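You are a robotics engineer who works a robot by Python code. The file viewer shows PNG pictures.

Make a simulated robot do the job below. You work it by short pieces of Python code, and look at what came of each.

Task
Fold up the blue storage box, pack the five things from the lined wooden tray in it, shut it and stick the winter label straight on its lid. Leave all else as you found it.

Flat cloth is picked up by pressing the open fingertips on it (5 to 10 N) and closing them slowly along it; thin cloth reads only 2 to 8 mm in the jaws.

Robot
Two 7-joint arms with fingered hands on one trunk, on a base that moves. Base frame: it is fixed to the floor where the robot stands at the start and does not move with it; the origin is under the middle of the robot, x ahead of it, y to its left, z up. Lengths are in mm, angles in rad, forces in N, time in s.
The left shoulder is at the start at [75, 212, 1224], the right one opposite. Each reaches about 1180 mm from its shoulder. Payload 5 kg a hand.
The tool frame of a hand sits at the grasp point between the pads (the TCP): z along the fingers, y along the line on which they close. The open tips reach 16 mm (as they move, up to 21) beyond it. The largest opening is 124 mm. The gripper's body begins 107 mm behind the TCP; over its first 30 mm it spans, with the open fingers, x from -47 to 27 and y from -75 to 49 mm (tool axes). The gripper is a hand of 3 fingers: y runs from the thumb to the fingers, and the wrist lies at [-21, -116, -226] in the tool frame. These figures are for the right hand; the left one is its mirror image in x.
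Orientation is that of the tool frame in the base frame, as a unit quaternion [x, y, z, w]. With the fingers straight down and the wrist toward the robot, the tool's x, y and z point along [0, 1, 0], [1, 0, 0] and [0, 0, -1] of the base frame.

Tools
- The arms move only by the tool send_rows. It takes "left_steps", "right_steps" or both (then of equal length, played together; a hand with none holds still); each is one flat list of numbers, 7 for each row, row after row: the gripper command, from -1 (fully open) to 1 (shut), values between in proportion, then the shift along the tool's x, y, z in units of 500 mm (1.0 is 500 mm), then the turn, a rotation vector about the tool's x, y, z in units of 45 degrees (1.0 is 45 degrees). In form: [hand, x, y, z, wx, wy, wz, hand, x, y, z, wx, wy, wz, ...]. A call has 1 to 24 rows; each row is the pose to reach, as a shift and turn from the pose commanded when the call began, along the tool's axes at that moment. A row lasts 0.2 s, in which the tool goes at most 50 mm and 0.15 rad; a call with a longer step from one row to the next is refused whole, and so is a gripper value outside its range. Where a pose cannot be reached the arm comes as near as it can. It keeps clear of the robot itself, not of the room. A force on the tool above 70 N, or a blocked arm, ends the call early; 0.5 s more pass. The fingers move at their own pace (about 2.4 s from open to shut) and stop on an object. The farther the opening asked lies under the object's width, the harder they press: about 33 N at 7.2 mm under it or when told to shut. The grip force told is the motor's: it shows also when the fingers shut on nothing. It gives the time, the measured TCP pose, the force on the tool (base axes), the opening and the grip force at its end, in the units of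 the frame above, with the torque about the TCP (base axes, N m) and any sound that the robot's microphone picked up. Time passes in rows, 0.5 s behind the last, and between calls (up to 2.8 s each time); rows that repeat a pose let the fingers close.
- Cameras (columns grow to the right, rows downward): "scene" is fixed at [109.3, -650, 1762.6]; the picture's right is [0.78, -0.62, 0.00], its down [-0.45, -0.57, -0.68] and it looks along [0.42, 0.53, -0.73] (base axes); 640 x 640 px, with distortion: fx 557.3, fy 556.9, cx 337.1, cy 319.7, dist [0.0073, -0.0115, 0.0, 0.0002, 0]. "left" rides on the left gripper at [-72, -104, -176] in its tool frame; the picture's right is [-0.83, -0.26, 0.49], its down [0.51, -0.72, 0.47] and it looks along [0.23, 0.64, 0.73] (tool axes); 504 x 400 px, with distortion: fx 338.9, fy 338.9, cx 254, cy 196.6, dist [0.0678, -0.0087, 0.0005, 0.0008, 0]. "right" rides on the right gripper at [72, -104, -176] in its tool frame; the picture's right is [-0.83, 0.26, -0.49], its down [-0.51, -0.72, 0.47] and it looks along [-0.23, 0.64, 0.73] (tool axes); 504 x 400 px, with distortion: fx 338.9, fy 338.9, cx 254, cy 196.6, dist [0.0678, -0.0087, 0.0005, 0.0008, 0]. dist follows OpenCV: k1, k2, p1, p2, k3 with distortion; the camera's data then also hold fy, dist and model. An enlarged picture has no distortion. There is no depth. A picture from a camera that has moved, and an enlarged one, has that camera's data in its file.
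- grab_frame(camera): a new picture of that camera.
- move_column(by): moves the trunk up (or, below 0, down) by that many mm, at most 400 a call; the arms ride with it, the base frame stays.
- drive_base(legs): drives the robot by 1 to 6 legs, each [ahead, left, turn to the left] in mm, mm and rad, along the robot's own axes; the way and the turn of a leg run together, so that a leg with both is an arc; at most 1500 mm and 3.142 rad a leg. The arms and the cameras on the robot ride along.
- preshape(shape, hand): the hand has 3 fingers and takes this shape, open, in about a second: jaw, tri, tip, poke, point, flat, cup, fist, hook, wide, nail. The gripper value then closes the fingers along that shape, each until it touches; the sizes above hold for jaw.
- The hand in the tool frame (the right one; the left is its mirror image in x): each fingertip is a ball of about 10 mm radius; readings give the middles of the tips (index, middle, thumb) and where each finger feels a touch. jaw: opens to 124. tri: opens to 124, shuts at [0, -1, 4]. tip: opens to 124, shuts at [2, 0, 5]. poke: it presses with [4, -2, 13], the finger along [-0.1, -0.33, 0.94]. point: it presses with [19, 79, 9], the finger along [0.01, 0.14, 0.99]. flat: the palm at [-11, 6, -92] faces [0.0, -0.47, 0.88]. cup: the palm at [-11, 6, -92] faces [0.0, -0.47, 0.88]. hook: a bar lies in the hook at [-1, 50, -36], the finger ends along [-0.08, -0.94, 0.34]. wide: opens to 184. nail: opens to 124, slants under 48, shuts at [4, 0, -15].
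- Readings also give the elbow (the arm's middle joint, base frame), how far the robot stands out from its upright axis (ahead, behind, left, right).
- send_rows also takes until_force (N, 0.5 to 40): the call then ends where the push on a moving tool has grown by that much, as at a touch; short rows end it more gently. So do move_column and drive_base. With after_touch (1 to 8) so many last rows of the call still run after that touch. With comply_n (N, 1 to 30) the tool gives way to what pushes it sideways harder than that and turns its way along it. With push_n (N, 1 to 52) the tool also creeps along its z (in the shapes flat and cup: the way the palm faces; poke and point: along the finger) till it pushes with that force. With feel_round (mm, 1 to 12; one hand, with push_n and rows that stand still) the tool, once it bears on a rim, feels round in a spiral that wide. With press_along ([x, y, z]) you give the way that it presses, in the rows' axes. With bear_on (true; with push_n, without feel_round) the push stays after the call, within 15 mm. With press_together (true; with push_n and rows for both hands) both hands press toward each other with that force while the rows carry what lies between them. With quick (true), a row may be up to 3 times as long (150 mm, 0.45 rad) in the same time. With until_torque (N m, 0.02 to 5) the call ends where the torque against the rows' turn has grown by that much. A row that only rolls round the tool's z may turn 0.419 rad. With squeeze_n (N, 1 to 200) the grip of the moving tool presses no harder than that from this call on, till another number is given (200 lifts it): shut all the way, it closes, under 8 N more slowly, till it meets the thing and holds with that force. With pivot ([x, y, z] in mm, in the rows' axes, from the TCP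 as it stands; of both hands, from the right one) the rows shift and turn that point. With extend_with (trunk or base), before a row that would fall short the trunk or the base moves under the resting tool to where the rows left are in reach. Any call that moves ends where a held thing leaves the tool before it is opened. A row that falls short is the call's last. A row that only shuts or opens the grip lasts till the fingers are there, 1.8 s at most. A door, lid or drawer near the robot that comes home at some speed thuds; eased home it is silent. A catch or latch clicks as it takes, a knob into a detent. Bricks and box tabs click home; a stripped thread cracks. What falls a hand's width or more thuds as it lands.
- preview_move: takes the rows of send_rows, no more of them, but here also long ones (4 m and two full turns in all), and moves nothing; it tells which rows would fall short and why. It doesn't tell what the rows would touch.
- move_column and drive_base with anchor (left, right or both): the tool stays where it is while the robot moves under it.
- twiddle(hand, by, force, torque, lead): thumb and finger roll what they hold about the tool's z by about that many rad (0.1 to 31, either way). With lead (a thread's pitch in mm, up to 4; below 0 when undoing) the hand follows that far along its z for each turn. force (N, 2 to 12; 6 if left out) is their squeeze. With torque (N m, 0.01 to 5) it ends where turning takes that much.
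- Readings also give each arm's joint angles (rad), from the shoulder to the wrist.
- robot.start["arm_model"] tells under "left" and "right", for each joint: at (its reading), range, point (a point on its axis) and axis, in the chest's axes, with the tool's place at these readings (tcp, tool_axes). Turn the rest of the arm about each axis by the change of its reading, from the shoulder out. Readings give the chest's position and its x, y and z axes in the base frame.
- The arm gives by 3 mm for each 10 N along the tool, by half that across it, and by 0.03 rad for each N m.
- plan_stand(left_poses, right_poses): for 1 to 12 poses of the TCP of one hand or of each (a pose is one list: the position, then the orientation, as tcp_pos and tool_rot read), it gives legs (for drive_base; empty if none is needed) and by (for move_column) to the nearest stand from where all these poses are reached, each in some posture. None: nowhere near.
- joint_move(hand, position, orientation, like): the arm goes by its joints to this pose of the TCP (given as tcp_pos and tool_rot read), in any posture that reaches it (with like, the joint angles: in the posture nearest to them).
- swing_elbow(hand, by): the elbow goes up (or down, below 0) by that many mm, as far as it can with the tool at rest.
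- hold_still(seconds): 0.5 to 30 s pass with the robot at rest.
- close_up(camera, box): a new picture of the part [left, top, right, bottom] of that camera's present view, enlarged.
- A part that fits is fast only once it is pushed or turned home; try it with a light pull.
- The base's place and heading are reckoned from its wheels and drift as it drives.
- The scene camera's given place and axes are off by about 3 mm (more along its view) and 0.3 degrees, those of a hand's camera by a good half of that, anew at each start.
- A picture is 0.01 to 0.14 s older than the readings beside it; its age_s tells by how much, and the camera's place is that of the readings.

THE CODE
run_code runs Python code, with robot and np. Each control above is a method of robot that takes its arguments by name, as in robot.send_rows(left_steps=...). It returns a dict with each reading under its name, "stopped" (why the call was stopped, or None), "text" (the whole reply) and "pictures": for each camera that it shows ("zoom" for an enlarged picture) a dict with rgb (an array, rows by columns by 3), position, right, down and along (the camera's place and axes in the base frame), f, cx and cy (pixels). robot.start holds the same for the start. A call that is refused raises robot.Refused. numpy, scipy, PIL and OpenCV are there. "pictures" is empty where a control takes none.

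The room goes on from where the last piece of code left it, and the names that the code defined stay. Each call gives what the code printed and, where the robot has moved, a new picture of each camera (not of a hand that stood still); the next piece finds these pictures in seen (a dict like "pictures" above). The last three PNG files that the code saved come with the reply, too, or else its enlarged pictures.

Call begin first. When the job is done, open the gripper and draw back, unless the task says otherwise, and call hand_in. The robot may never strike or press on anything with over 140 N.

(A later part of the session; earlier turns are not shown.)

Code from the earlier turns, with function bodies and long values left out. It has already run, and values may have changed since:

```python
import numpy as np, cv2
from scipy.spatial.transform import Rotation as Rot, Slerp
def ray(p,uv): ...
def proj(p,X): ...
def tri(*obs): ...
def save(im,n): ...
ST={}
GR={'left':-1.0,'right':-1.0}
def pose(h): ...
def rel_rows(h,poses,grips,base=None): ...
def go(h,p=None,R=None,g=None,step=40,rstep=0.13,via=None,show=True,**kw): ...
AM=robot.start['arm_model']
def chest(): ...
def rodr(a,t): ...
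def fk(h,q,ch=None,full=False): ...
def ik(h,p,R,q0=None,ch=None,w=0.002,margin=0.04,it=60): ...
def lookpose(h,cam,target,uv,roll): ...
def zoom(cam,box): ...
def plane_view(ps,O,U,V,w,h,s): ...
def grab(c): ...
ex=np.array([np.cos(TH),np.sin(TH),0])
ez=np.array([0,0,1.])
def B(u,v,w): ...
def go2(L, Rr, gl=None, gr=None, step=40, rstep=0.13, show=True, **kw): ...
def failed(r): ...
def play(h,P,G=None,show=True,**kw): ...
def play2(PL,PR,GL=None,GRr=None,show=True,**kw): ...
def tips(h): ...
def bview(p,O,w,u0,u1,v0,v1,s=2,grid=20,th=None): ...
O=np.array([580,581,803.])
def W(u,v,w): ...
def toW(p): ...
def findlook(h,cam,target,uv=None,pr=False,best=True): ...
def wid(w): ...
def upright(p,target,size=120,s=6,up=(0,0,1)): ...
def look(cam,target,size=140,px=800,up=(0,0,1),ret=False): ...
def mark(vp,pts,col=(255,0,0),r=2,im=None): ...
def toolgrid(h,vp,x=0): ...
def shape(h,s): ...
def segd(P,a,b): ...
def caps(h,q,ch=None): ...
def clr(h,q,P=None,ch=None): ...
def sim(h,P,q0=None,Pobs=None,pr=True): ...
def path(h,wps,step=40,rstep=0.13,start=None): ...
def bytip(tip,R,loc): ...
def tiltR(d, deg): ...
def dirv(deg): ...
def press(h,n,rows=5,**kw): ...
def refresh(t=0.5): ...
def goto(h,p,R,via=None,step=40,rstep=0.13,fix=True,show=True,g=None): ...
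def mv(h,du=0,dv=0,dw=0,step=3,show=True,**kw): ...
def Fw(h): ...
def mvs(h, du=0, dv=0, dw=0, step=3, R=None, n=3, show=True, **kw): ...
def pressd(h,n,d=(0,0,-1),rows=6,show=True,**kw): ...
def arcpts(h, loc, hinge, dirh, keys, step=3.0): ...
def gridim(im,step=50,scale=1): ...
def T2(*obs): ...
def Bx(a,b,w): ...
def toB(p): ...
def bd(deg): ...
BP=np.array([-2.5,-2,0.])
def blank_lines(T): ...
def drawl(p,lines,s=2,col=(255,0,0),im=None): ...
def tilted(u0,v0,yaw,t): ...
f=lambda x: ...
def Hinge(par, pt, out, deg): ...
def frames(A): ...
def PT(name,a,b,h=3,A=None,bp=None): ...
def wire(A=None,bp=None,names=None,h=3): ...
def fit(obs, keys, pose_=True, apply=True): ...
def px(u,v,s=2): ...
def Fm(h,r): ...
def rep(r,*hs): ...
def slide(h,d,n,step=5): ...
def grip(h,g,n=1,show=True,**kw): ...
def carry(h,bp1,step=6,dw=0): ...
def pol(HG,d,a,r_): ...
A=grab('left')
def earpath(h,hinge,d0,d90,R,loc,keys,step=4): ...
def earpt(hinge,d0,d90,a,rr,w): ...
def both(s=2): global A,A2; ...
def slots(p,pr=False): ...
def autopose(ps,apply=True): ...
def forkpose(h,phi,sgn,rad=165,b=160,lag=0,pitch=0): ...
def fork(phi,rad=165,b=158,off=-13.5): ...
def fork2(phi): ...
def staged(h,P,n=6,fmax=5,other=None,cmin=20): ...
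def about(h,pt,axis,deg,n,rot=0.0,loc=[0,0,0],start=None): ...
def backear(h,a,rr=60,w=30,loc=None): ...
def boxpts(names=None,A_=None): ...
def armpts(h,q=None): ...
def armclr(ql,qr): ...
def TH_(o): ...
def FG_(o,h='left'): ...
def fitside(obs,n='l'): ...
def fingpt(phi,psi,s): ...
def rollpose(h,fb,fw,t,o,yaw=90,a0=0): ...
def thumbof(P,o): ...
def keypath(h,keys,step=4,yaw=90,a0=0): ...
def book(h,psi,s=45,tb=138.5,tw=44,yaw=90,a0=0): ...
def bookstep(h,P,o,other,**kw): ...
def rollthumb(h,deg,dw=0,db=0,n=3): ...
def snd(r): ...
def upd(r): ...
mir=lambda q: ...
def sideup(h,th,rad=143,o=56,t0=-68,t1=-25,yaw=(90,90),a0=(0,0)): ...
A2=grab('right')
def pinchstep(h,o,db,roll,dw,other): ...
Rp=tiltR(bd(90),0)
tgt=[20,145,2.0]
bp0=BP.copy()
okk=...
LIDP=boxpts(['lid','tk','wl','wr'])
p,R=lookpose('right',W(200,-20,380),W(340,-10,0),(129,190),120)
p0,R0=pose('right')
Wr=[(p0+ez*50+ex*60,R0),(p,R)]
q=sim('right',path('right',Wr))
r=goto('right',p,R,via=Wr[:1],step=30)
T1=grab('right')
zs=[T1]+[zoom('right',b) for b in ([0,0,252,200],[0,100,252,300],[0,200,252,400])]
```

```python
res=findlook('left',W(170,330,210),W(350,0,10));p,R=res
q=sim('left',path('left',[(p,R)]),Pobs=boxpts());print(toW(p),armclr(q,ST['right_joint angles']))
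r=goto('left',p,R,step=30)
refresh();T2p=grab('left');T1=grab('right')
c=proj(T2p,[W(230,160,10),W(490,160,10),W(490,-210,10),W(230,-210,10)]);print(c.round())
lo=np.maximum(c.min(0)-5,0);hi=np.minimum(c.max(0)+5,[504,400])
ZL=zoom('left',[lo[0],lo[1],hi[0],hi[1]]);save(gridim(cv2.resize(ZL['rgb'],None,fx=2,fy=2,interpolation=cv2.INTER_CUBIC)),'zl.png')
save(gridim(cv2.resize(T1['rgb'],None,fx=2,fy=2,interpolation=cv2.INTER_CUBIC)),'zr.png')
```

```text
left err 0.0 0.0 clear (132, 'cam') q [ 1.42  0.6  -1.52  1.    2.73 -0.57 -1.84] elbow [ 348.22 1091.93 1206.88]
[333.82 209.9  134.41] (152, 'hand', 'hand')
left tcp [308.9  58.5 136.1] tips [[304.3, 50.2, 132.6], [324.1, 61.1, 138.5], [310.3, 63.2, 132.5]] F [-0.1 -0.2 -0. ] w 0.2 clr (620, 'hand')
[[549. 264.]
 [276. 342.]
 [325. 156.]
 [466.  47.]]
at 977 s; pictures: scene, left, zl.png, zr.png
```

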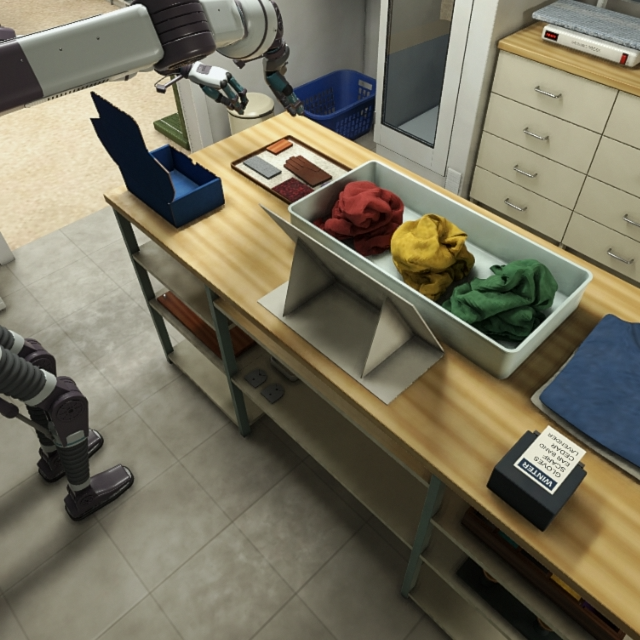

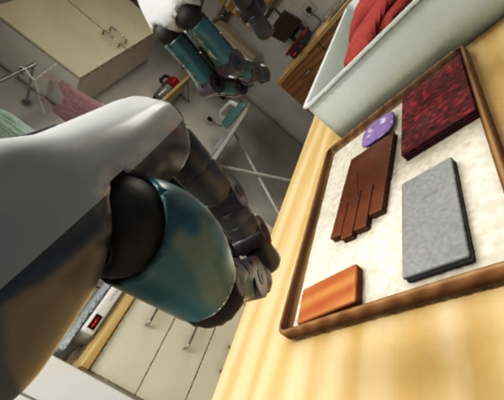

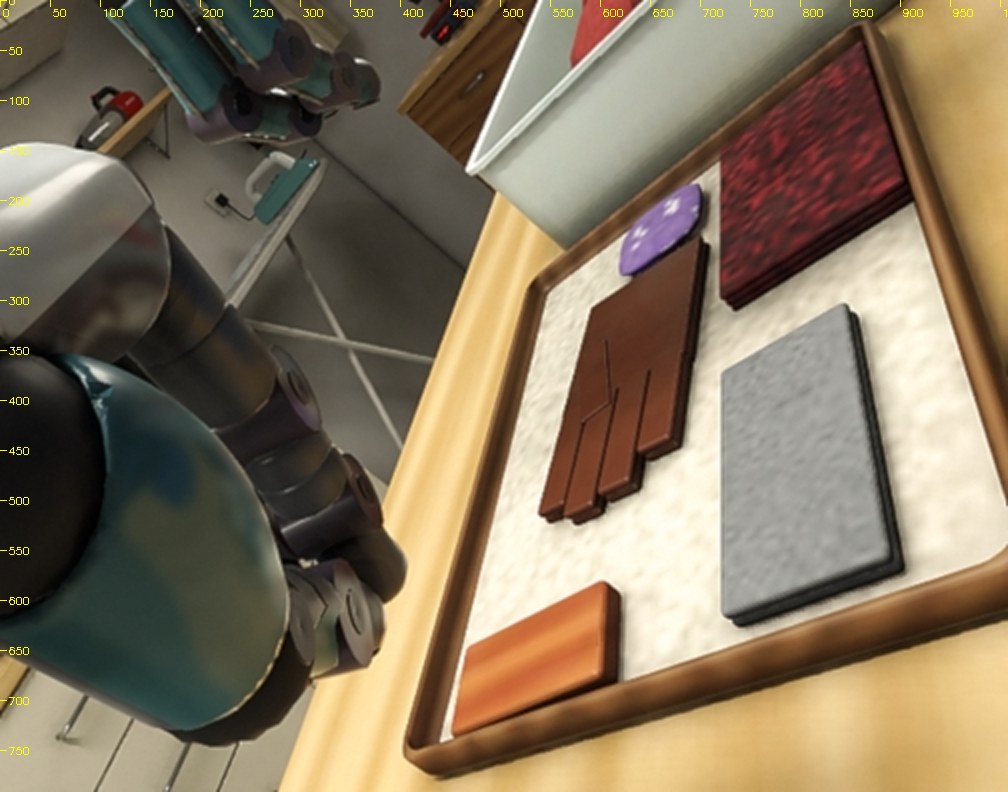

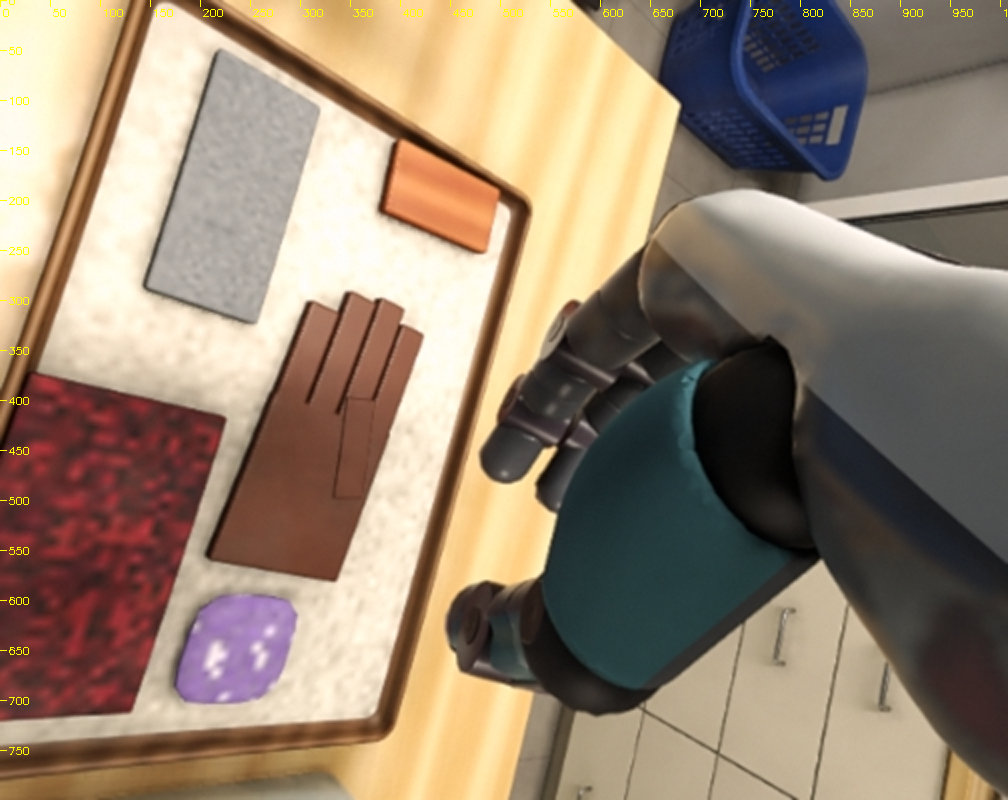

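```python
IT={}
for nm,prs in dict(band=[((889,559),(219,49)),((723,611),(320,105)),((724,371),(256,322)),((845,304),(148,286))],
   cedar=[((602,681),(401,141)),((454,735),(500,189)),((466,648),(486,251)),((607,583),(386,210))],
   glove=[((669,440),(311,301)),((540,513),(423,334)),((592,309),(336,579)),((702,238),(212,556))],
   scarf=[((905,180),(31,373)),((723,297),(225,416)),((722,150),(132,711))]).items():
    pts=[]
    for a,b in prs:
        X,e=tri((ZL,px(*a)),(T1,px(*b)));pts.append(toW(X));print(nm,toW(X).round(1),e)
    IT[nm]=np.array(pts)
def wbottom(p,uv,uvw):
    o,d=ray(p,uv);X=W(*uvw);t=(X[:2]-o[:2])@d[:2]/(d[:2]@d[:2]);return (o+t*d)[2]-800
print('band bottom',wbottom(ZL,px(903,571),IT['band'][0]),'scarf bottom',wbottom(ZL,px(734,310),IT['scarf'][1]),'glove bottom',wbottom(ZL,px(682,448),IT['glove'][0]),'cedar',wbottom(ZL,px(621,595),IT['cedar'][3]))
X,e=tri((ZL,px(409,752)),(T1,px(528,205)));print('rim far-left',toW(X).round(1),e)
X,e=tri((ZL,px(533,285)),(T1,px(388,735)));print('rim far-right',toW(X).round(1),e)
z=zoom('left',[340,90,420,165]);save(cv2.resize(z['rgb'],None,fx=2,fy=2,interpolation=cv2.INTER_CUBIC),'z.png')
```

```text
band [271.9 140.4  13.7] [2.0, 2.0]
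band [323.4 140.4  17.1] [2.5, 2.5]
band [323.2  18.2  16.5] [2.9, 2.9]
band [271.6  18.5  15.3] [2.8, 2.8]
cedar [375.3 148.2  14. ] [2.6, 2.6]
cedar [449.6 153.   17.7] [3.3, 3.3]
cedar [452.2 110.9  18.7] [2.2, 2.2]
cedar [376.7 105.4  15.7] [2.9, 2.9]
glove [350.4  39.6  14.2] [1.7, 1.7]
glove [423.3  44.2  16.4] [2.7, 2.7]
glove [ 411.1 -110.7   16.6] [2.6, 2.6]
glove [ 336.9 -104.4   15.8] [3.4, 3.4]
scarf [239.9 -33.3  17.5] [2.8, 2.8]
scarf [321.8 -32.9  18.2] [2.7, 2.7]
scarf [ 321.8 -179.6   18.9] [3.3, 3.3]
band bottom 6.631874764141912 scarf bottom 8.740806505649402 glove bottom 6.351118734967031 cedar 5.633361754169414
rim far-left [476.6 154.2  17.9] [2.4, 2.4]
rim far-right [ 477.6 -203.3   17.2] [2.8, 2.8]
at 977 s; pictures: z.png
```

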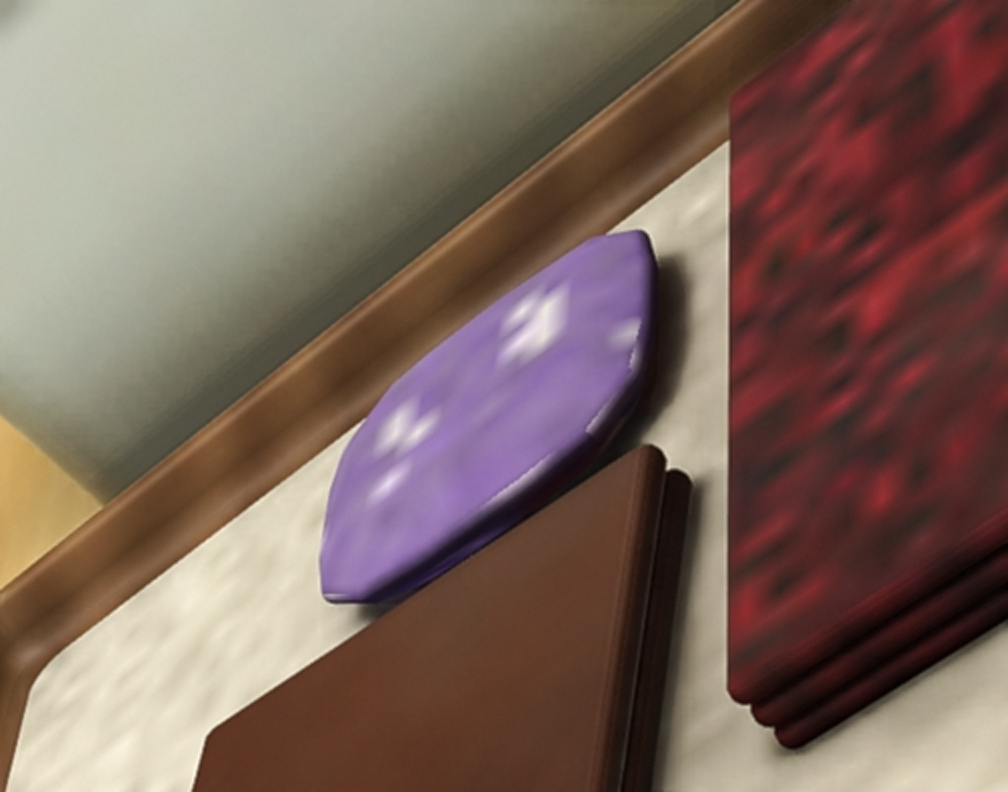

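```python
print(np.array(AM['right']['range']).round(2).tolist())
BOXP=boxpts()
Rg=tiltR(dirv(-4.5),-1)
Pg=(W(384,-16,22),Rg)
Wr=[(W(375,-20,150),tiltR(dirv(40),0)),(W(384,-16,90),Rg),Pg]
q=sim('right',path('right',Wr));sim('right',path('right',Wr),Pobs=LIDP);print(armclr(ST['left_joint angles'],q))
W2=[(W(384,-16,120),Rg),(W(290,10,190),tiltR(dirv(60),0)),(W(190,60,190),tiltR(dirv(125),0)),(Bx(30,0,170),tiltR(bd(180),0)),(Bx(3,0,130),tiltR(bd(180),0)),(Bx(3,0,18),tiltR(bd(180),0))]
c=Pg
for w in W2:
    P=path('right',[w],start=c);q1=sim('right',P,q0=q);sim('right',P,q0=q,Pobs=LIDP);q=q1;c=w;print('   arms',armclr(ST['left_joint angles'],q))
```

```text
[[-1.15, 2.97], [-0.4, 2.57], [-2.57, 2.57], [0.03, 2.51], [-2.86, 2.86], [-2.01, 2.01], [-3.0, 3.0]]
right err 0.1 0.0 clear (181, 'fore1') q [ 1.72  0.12 -2.46  0.76  1.49 -0.46  1.15] elbow [ 517.97  410.14 1289.95]
right err 0.1 0.0 clear (154, 'fore2') q [ 1.72  0.12 -2.46  0.76  1.49 -0.46  1.15] elbow [ 517.97  410.14 1289.95]
(121, 'hand', 'cam')
right err 0.0 0.0 clear (232, 'fore2') q [ 1.89  0.17 -2.46  0.95  1.5  -0.52  1.17] elbow [ 522.61  383.51 1373.26]
right err 0.0 0.0 clear (171, 'fore2') q [ 1.89  0.17 -2.46  0.95  1.5  -0.52  1.17] elbow [ 522.61  383.51 1373.26]
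   arms (127, 'hand', 'cam')
right err 0.1 0.0 clear (186, 'fore2') q [ 1.77  0.48 -1.85  1.12  2.06 -0.73 -0.63] elbow [ 502.05  248.48 1332.53]
right err 0.1 0.0 clear (210, 'fore2') q [ 1.77  0.48 -1.85  1.12  2.06 -0.73 -0.63] elbow [ 502.05  248.48 1332.53]
   arms (147, 'hand', 'hand')
right err 0.0 0.0 clear (178, 'fore1') q [ 1.67  0.34 -1.68  0.97  2.22 -1.41 -1.66] elbow [ 514.37  317.96 1296.31]
right err 0.0 0.0 clear (215, 'hand') q [ 1.67  0.34 -1.68  0.97  2.22 -1.41 -1.66] elbow [ 514.37  317.96 1296.31]
   arms (132, 'hand', 'hand')
right err 0.0 0.0 clear (198, 'fore1') q [ 1.68  0.17 -1.75  1.18  2.09 -1.7  -2.15] elbow [ 519.19  395.44 1295.55]
right err 0.0 0.0 clear (69, 'hand') q [ 1.68  0.17 -1.75  1.18  2.09 -1.7  -2.15] elbow [ 519.19  395.44 1295.55]
   arms (122, 'hand', 'wrist')
right err 0.0 0.0 clear (210, 'upper') q [ 1.64  0.19 -1.77  1.25  2.06 -1.64 -2.13] elbow [ 516.24  385.12 1274.96]
right err 0.0 0.0 clear (41, 'hand') q [ 1.64  0.19 -1.77  1.25  2.06 -1.64 -2.13] elbow [ 516.24  385.12 1274.96]
   arms (113, 'hand', 'wrist')
right err 0.0 0.0 clear (192, 'upper') q [ 1.51  0.13 -1.83  1.09  1.98 -1.57 -2.24] elbow [ 500.97  413.17 1213.81]
right err 0.0 0.0 clear (35, 'hand') q [ 1.51  0.13 -1.83  1.09  1.98 -1.57 -2.24] elbow [ 500.97  413.17 1213.81]
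   arms (76, 'hand', 'wrist')
at 977 s; pictures: none, as the robot has not moved
```

```python
r=grip('right',wid(89),n=4,squeeze_n=12)
r=goto('right',W(384,-16,50),Rg,via=Wr[:2],step=25)
print(toW(tips('right')).round(1),ST['right_joint angles'])
refresh();A2=grab('right');A=grab('left')
def tipmarks(p,h,w,s=2,im=None):
    im=cv2.resize(p['rgb'],None,fx=s,fy=s,interpolation=cv2.INTER_CUBIC) if im is None else im
    L=[]
    for t in tips(h):
        L.append([np.array([t[0]+10*np.cos(a),t[1]+10*np.sin(a),800+w]) for a in np.linspace(0,2*np.pi,13)])
    return drawl(p,L,s=s,col=(0,255,0),im=im)
save(tipmarks(A2,'right',16),'b.png')
ZL=zoom('left',[310,90,450,260]);save(tipmarks(ZL,'right',16),'zl.png')
```

```text
right tcp [ 320.1 -194.4  220.3] tips [[335.8, -150.8, 192.4], [358.2, -157.1, 201.7], [297.4, -241.3, 238.8]] F [-0.  0.  0.] w 90.7 clr (278, 'fore2')
  gf 0.1
right tcp [ 356.8 -168.6   48.2] tips [[410.6, -164.2, 44.3], [409.3, -189.2, 43.7], [301.9, -163.9, 44.2]] F [-0.1 -0.1 -0.2] w 90.7 clr (188, 'fore1')
[[438.7 -11.2  44.3]
 [437.5 -36.2  43.7]
 [329.9 -11.9  44.2]] [1.656, 0.22, -2.11, 0.805, 1.229, -0.62, 1.079]
at 983 s; pictures: scene, right, b.png, zl.png
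```

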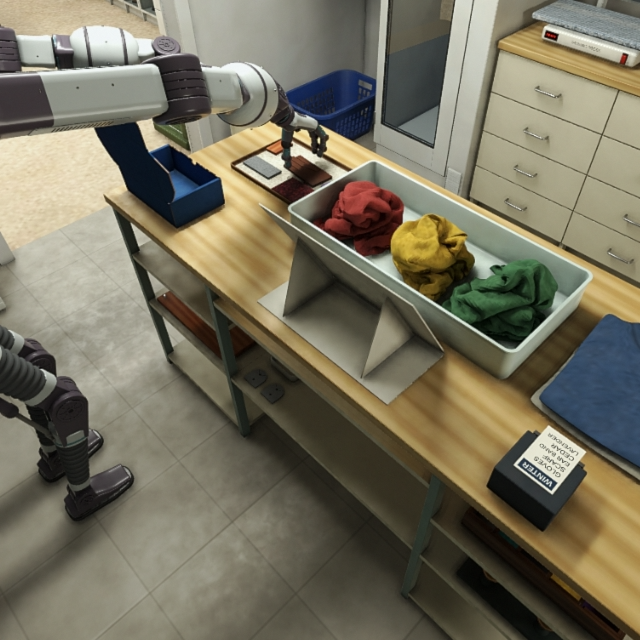

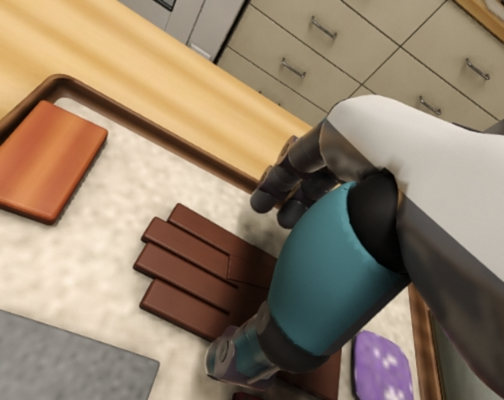

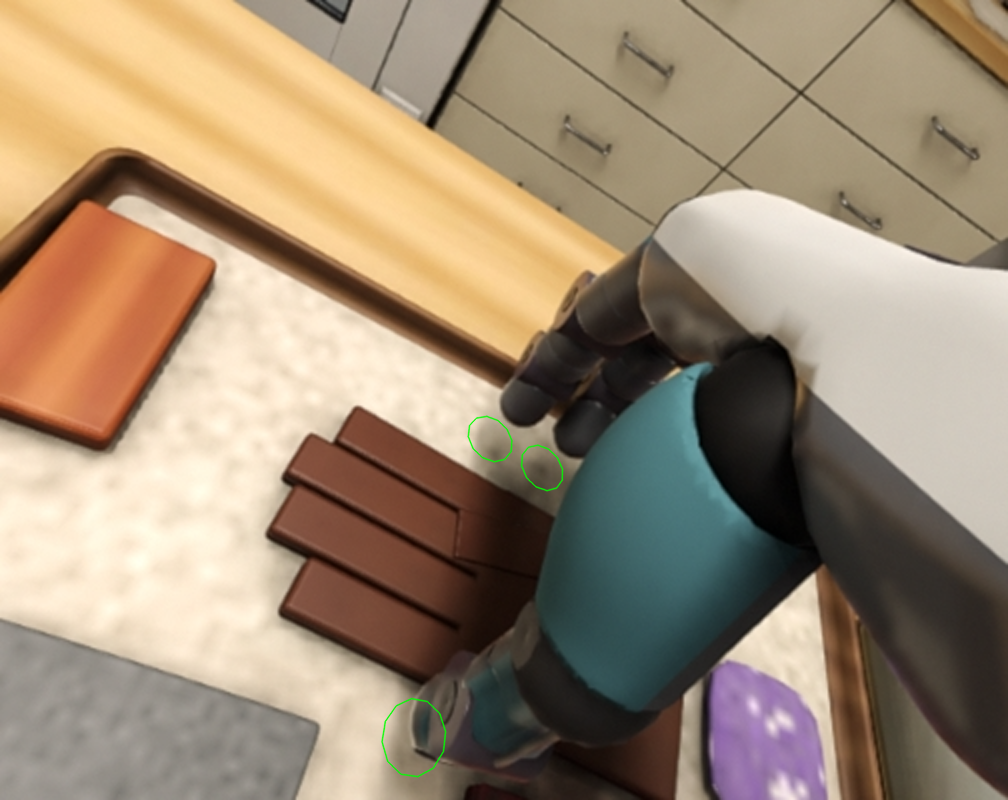

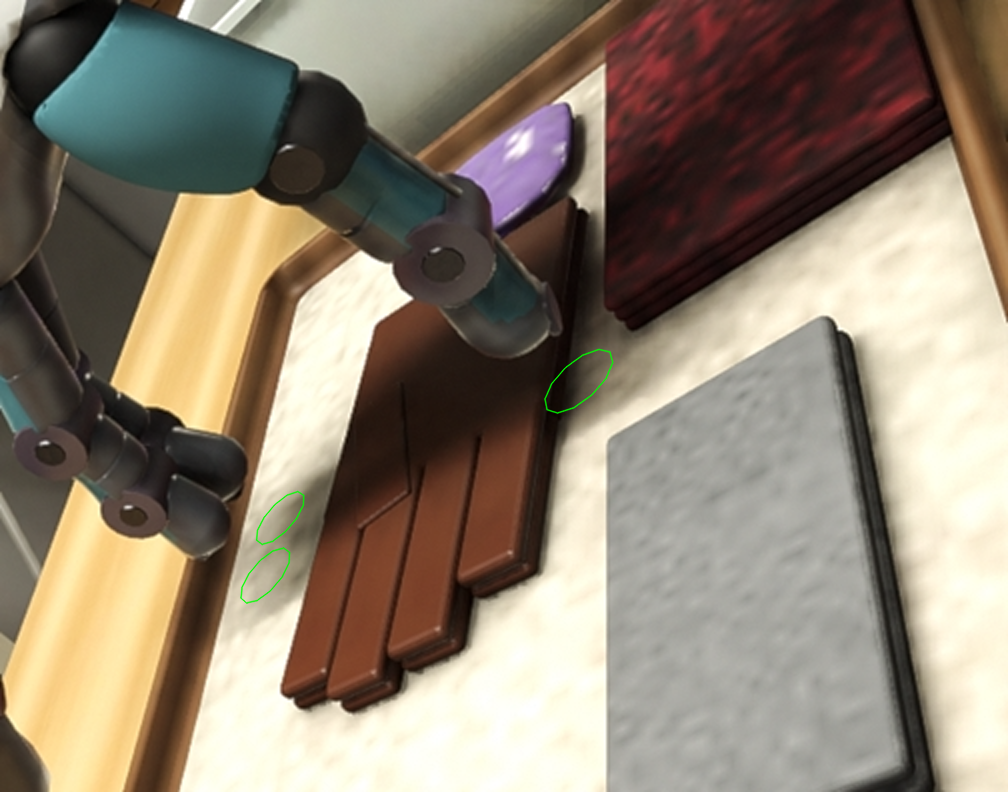

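```python
def touchdown(h,dmax=35,f=2.5,step=2.5):
    p,R=pose(h);P=path(h,[(p-ez*dmax,R)],step=step)
    r=upd(robot.send_rows(**{h+'_steps':rel_rows(h,P[:24],[GR[h]]*len(P[:24]))},until_force=f))
    print('touch',(r['stopped'] or '')[:60],toW(tips(h)).round(1).tolist(),r.get(h+'_touch'),Fm(h,r).round(1));return r
def closeon(h,sq=12,push=2.5,n=8):
    GR[h]=1.0;R=pose(h)[1]
    r=upd(robot.send_rows(**{h+'_steps':[1.0,0,0,0,0,0,0]*n},squeeze_n=sq,push_n=push,press_along=[float(t) for t in R.T@-ez]))
    print('closed w',ST[h+'_grip_width'],'gf',ST[h+'_grip_force'],toW(tips(h)).round(1).tolist(),r.get(h+'_touch'),Fm(h,r).round(1));return r
r=mvs('right',dw=-18,step=6,n=1,show=False)
r=touchdown('right',16,step=1.5)
r=closeon('right',12)
r=mvs('right',dw=30,step=5)
print(ST['right_grip_width'],ST['right_grip_force'])
ZL=zoom('left',[310,90,450,260]);save(cv2.resize(ZL['rgb'],None,fx=2,fy=2,interpolation=cv2.INTER_CUBIC),'zl.png')
```

```text
touch stopped in row 9 (right hand): the force on the tool changed [[438.7, -10.1, 16.5], [437.5, -35.1, 15.9], [329.1, -10.4, 15.9]] [None, None, [5.5, -62.7, 14.5]] [-0.2 -0.5  1.4]
closed w 70.6 gf 11.7 [[429.5, -8.3, 14.6], [426.8, -34.2, 14.4], [335.2, -11.4, 15.6]] [[8.7, 36.7, 5.2], [-14.5, 37.3, 5.6], [0.7, -43.4, 5.9]] [-0.6  0.2  2.3]
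  > right_touch: [[9.4, 36.8, 4.7], [-15.6, 35.6, 5.9], [0.2, -41.4, 4.5]]
right tcp [ 355.6 -166.    48.3] tips [[400.4, -160.5, 44.0], [397.4, -186.3, 43.8], [306.1, -162.7, 44.7]] F [ 0.2 -0.  -0.5] w 70.6 clr (180, 'fore1')
70.6 12.1
at 992 s; pictures: scene, right, zl.png
```

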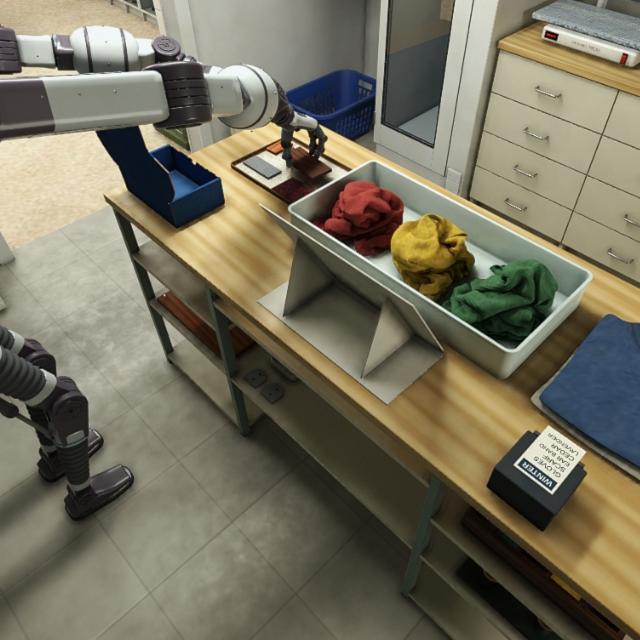

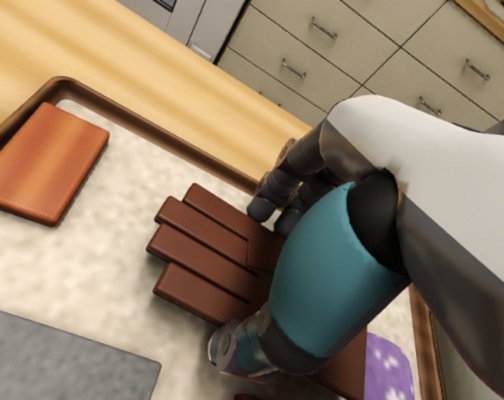

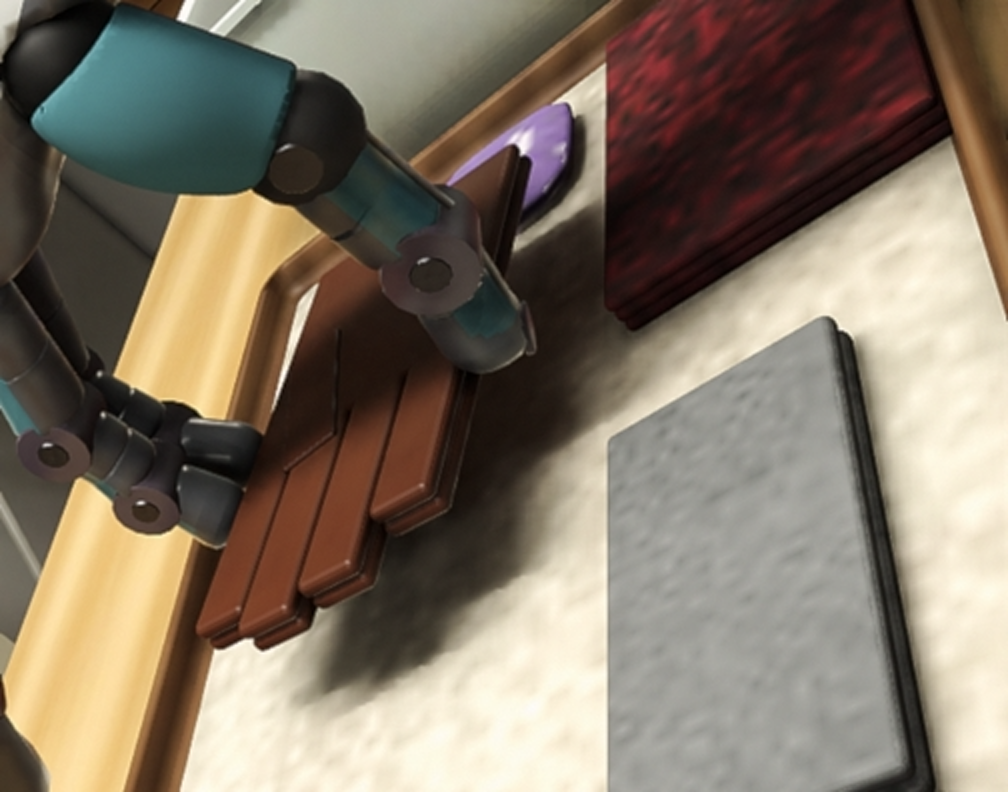

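```python
PLv=(W(125,410,235),tiltR(dirv(-88),-12))
q=sim('left',path('left',[PLv]),Pobs=BOXP)
r=goto('left',*PLv,step=35)
Rb=tiltR(bd(180),-1)
W2=[(W(384,-16,120),Rg),(W(290,10,190),tiltR(dirv(60),0)),(W(190,60,190),tiltR(dirv(125),0)),(Bx(35,-13,170),Rb),(Bx(4,-13,125),Rb)]
r=goto('right',*W2[-1],via=W2[:-1],step=25,rstep=0.11)
print(ST['right_joint angles'],clr('right',ST['right_joint angles'],LIDP),armclr(ST['left_joint angles'],ST['right_joint angles']))
both()
```

```text
left err 0.0 0.0 clear (145, 'fore2') q [ 1.55  1.02 -1.46  1.36  2.32 -1.21 -1.42] elbow [ 219.37 1224.99 1290.2 ]
  > right_touch: [[9.3, 36.8, 4.3], [-15.7, 36.4, 5.3], [-0.3, -40.4, 3.7]]
left tcp [100.8 258.8 234.8] tips [[92.7, 253.8, 231.8], [115.9, 256.0, 231.7], [102.9, 263.8, 231.8]] F [ 0.3 -0.2  0. ] w 0.2 clr (754, 'hand')
  > right_touch: [[9.3, 36.7, 5.3], [-15.6, 35.4, 5.8], [-0.5, -42.4, 5.5]]
right tcp [  3.6 -13.1 123.8] tips [[-40.7, -22.3, 119.9], [-40.5, 2.1, 119.6], [53.4, -14.6, 118.8]] F [ 0.1 -0.  -0.9] w 71.5 clr (183, 'upper')
[1.569, 0.222, -1.676, 1.241, 1.979, -1.709, -2.119] (44, 'hand') (165, 'hand', 'wrist')
at 1004 s; pictures: scene, right, left, a.png, b.png
```

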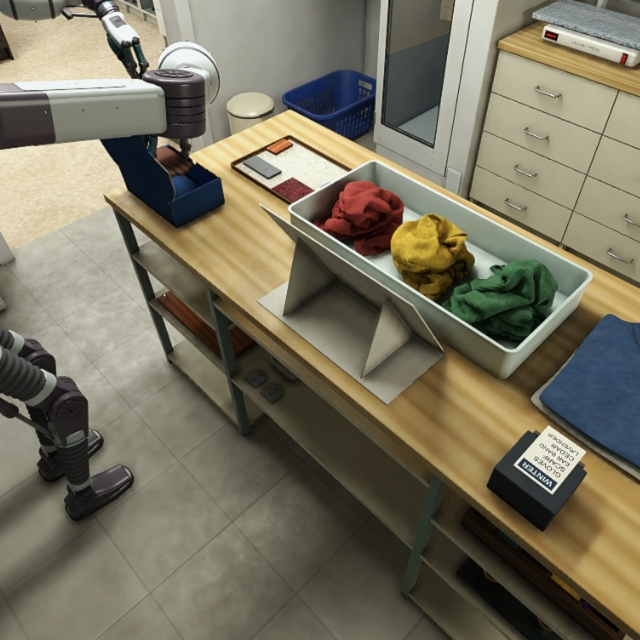

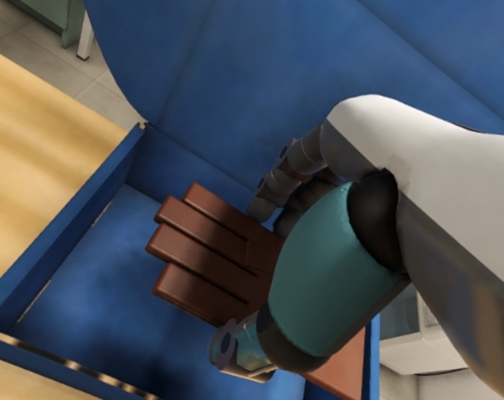

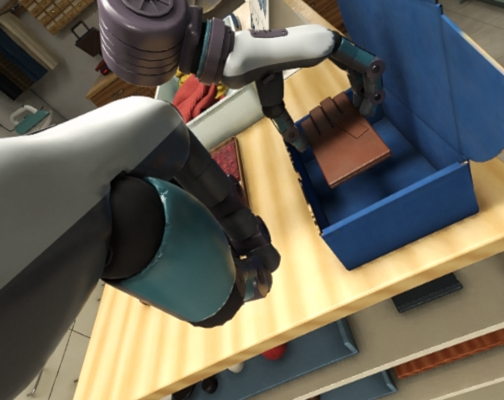

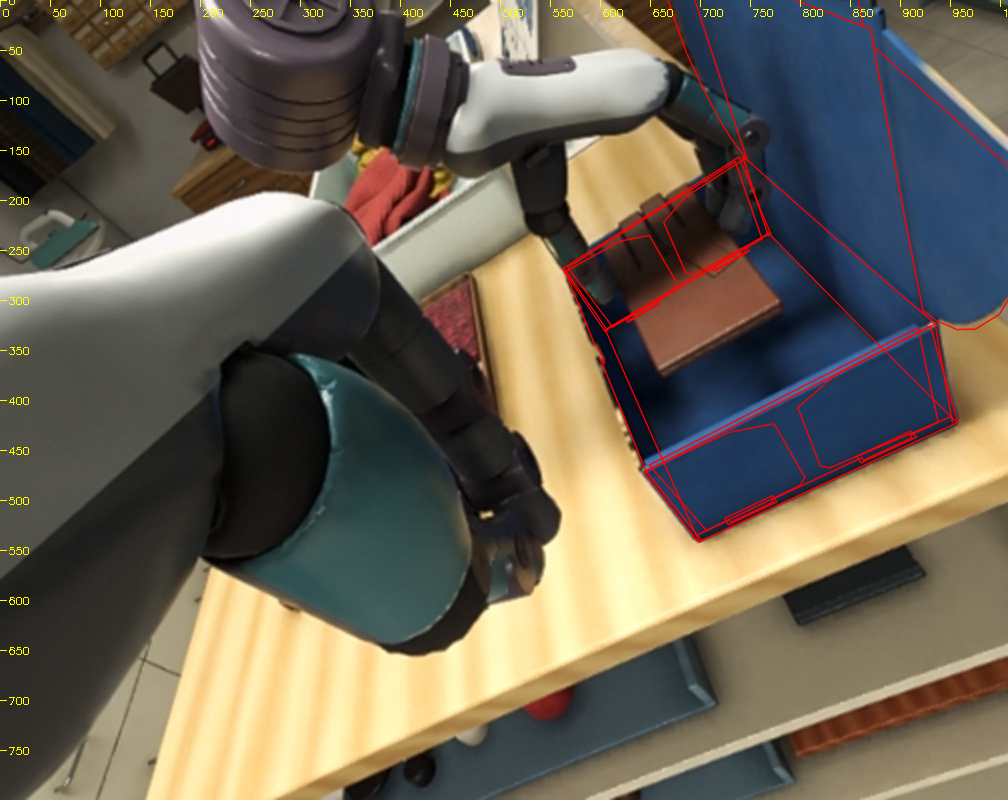

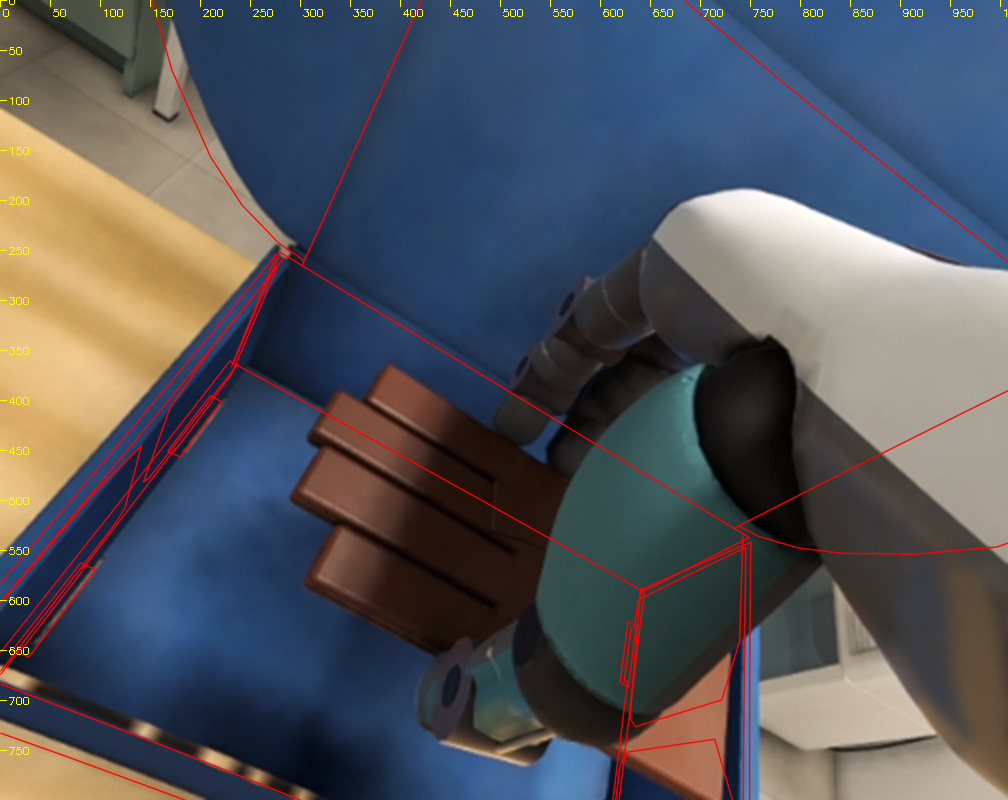

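```python
P=path('right',[(Bx(0,-13,30),Rb)],step=8)
r,ok=staged('right',P,n=6,fmax=3)
if ok:
    r=touchdown('right',18,f=2.0,step=1.5)
    r=grip('right',wid(83),n=4)
    p,R=pose('right');P=path('right',[(p+ez*110,R)],step=10);r,ok=staged('right',P,n=6,fmax=3)
both()
```

```text
6 / 12 F [ 0.1 -0.1 -0.7] ['right_touch: [[8.8, 37.4, 5.0], [-15.3, 36.0, 6.0], [0.2, -41.6, 5.1]]']  176
12 / 12 F [-0.1  0.3 -0.5] ['right_touch: [[9.0, 37.0, 5.5], [-14.9, 35.9, 5.9], [-0.5, -41.8, 4.5]]']  171
touch stopped in row 9 (right hand): the force on the tool changed [[-17.5, 126.9, 15.9], [-17.5, 151.3, 15.6], [76.6, 135.5, 14.9]] [[9.2, 36.5, 5.3], [-15.5, 36.4, 5.0], [-0.1, -42.2, 5.3]] [ 0.1 -0.4  0.3]
right tcp [  0.2 -12.6  19.7] tips [[-50.7, -21.5, 16.5], [-50.3, 2.7, 15.4], [53.9, -13.4, 14.7]] F [-0.  0. -0.] w 82.4 clr (170, 'upper')
  gf 0.1
6 / 11 F [-0.4 -0.3  0.1] []  174
11 / 11 F [ 0.1 -0.2  0. ] []  182
at 1015 s; pictures: scene, right, a.png, b.png
```

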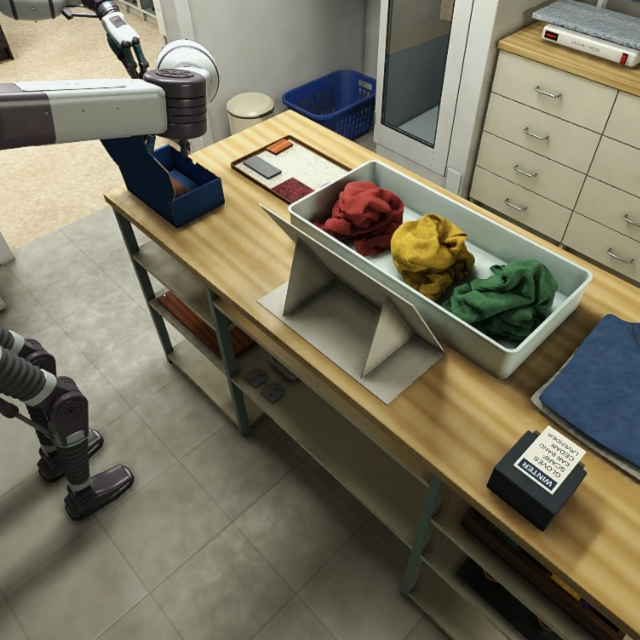

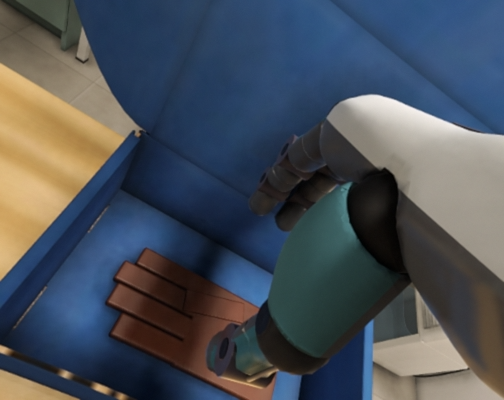

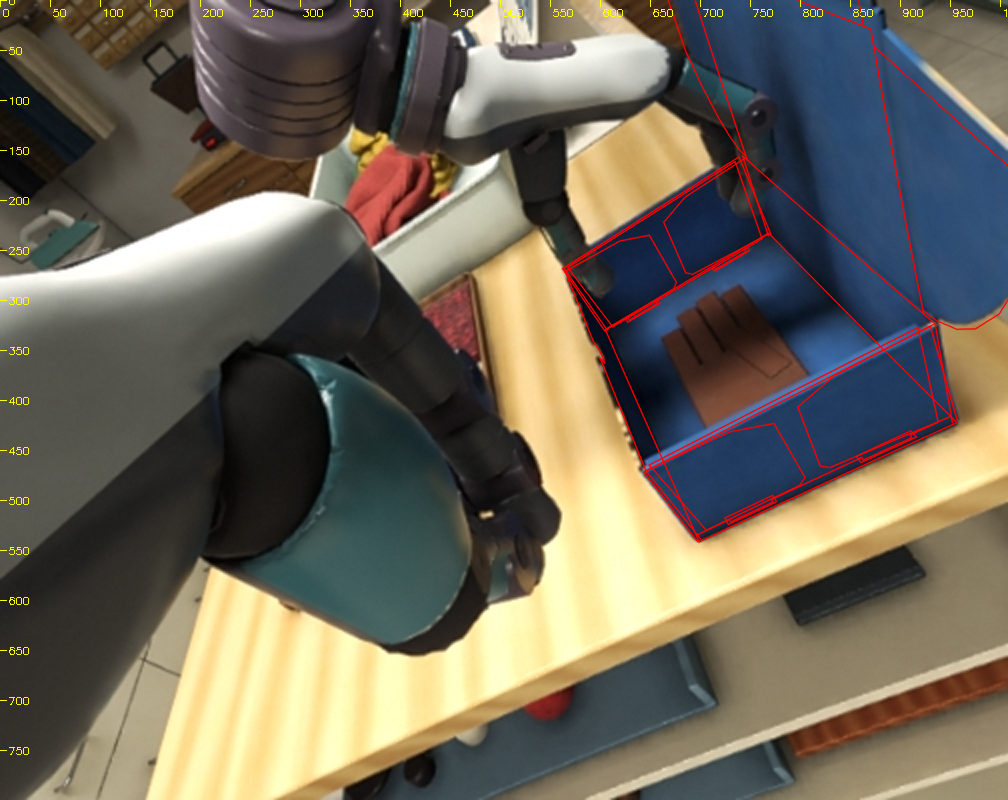

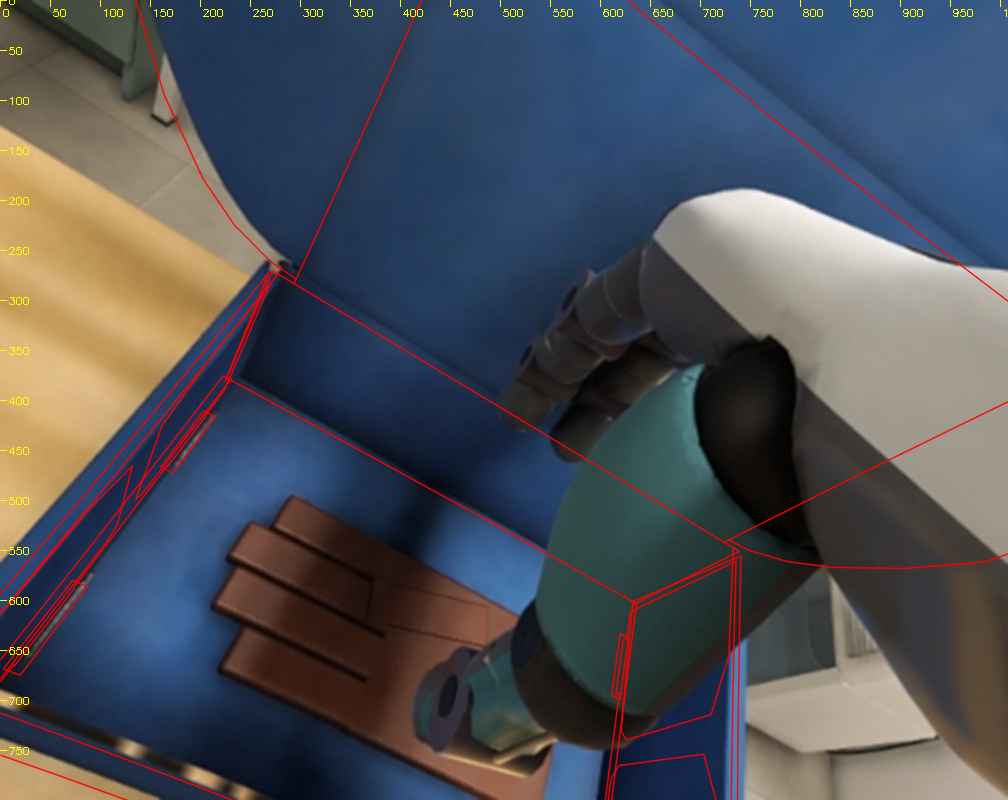

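```python
z=zoom('right',[0,190,140,350]);im=np.clip(z['rgb'].astype(float)*1.8,0,255).astype(np.uint8);save(cv2.resize(im,None,fx=2,fy=2,interpolation=cv2.INTER_CUBIC),'z.png')
Rs=tiltR(dirv(0),-1)
r=grip('right',wid(30),n=3,show=False)
Wb=[(Bx(35,-13,170),Rb),(W(190,40,190),tiltR(dirv(125),0)),(W(260,-40,180),tiltR(dirv(60),0)),(W(283,-100,110),Rs),(W(283,-102,40),Rs)]
q=sim('right',path('right',Wb));sim('right',path('right',Wb),Pobs=LIDP)
r=goto('right',*Wb[-1],via=Wb[:-1],step=35)
res=findlook('left',W(170,330,210),W(330,-60,10));PLt=res
q=sim('left',path('left',[PLt]),Pobs=BOXP);print(armclr(q,ST['right_joint angles']))
r=goto('left',*PLt,step=35)
refresh();A=grab('left')
c=proj(A,[W(230,40,10),W(420,40,10),W(420,-210,10),W(230,-210,10),W(283,-100,90)]);lo=np.maximum(c.min(0)-5,0);hi=np.minimum(c.max(0)+5,[504,400]);TB_=[lo[0],lo[1],hi[0],hi[1]]
ZL=zoom('left',TB_);save(tipmarks(ZL,'right',18),'zl.png')
```

```text
right err 0.0 0.0 clear (69, 'fore2') q [ 1.63  0.58 -1.95  1.3   0.84 -0.7   1.23] elbow [ 478.34  202.59 1272.34]
right err 0.0 0.0 clear (58, 'hand') q [ 1.63  0.58 -1.95  1.3   0.84 -0.7   1.23] elbow [ 478.34  202.59 1272.34]
right tcp [ 254.  -254.8   40. ] tips [[278.0, -245.4, 35.7], [278.7, -270.2, 34.9], [228.4, -254.8, 36.2]] F [-0.  -0.1  0.3] w 29.0 clr (66, 'fore2')
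left err 0.0 0.0 clear (110, 'fore2') q [ 1.29  0.55 -1.22  0.95  2.46 -0.74 -1.72] elbow [ 340.73 1072.92 1161.04]
(227, 'hand', 'cam')
left tcp [294.1  38.7 138.1] tips [[288.7, 30.7, 135.3], [309.6, 40.2, 139.8], [295.8, 43.1, 134.1]] F [-0.  -0.2 -0.2] w 0.2 clr (607, 'hand')
at 1029 s; pictures: scene, right, left, z.png, zl.png
```

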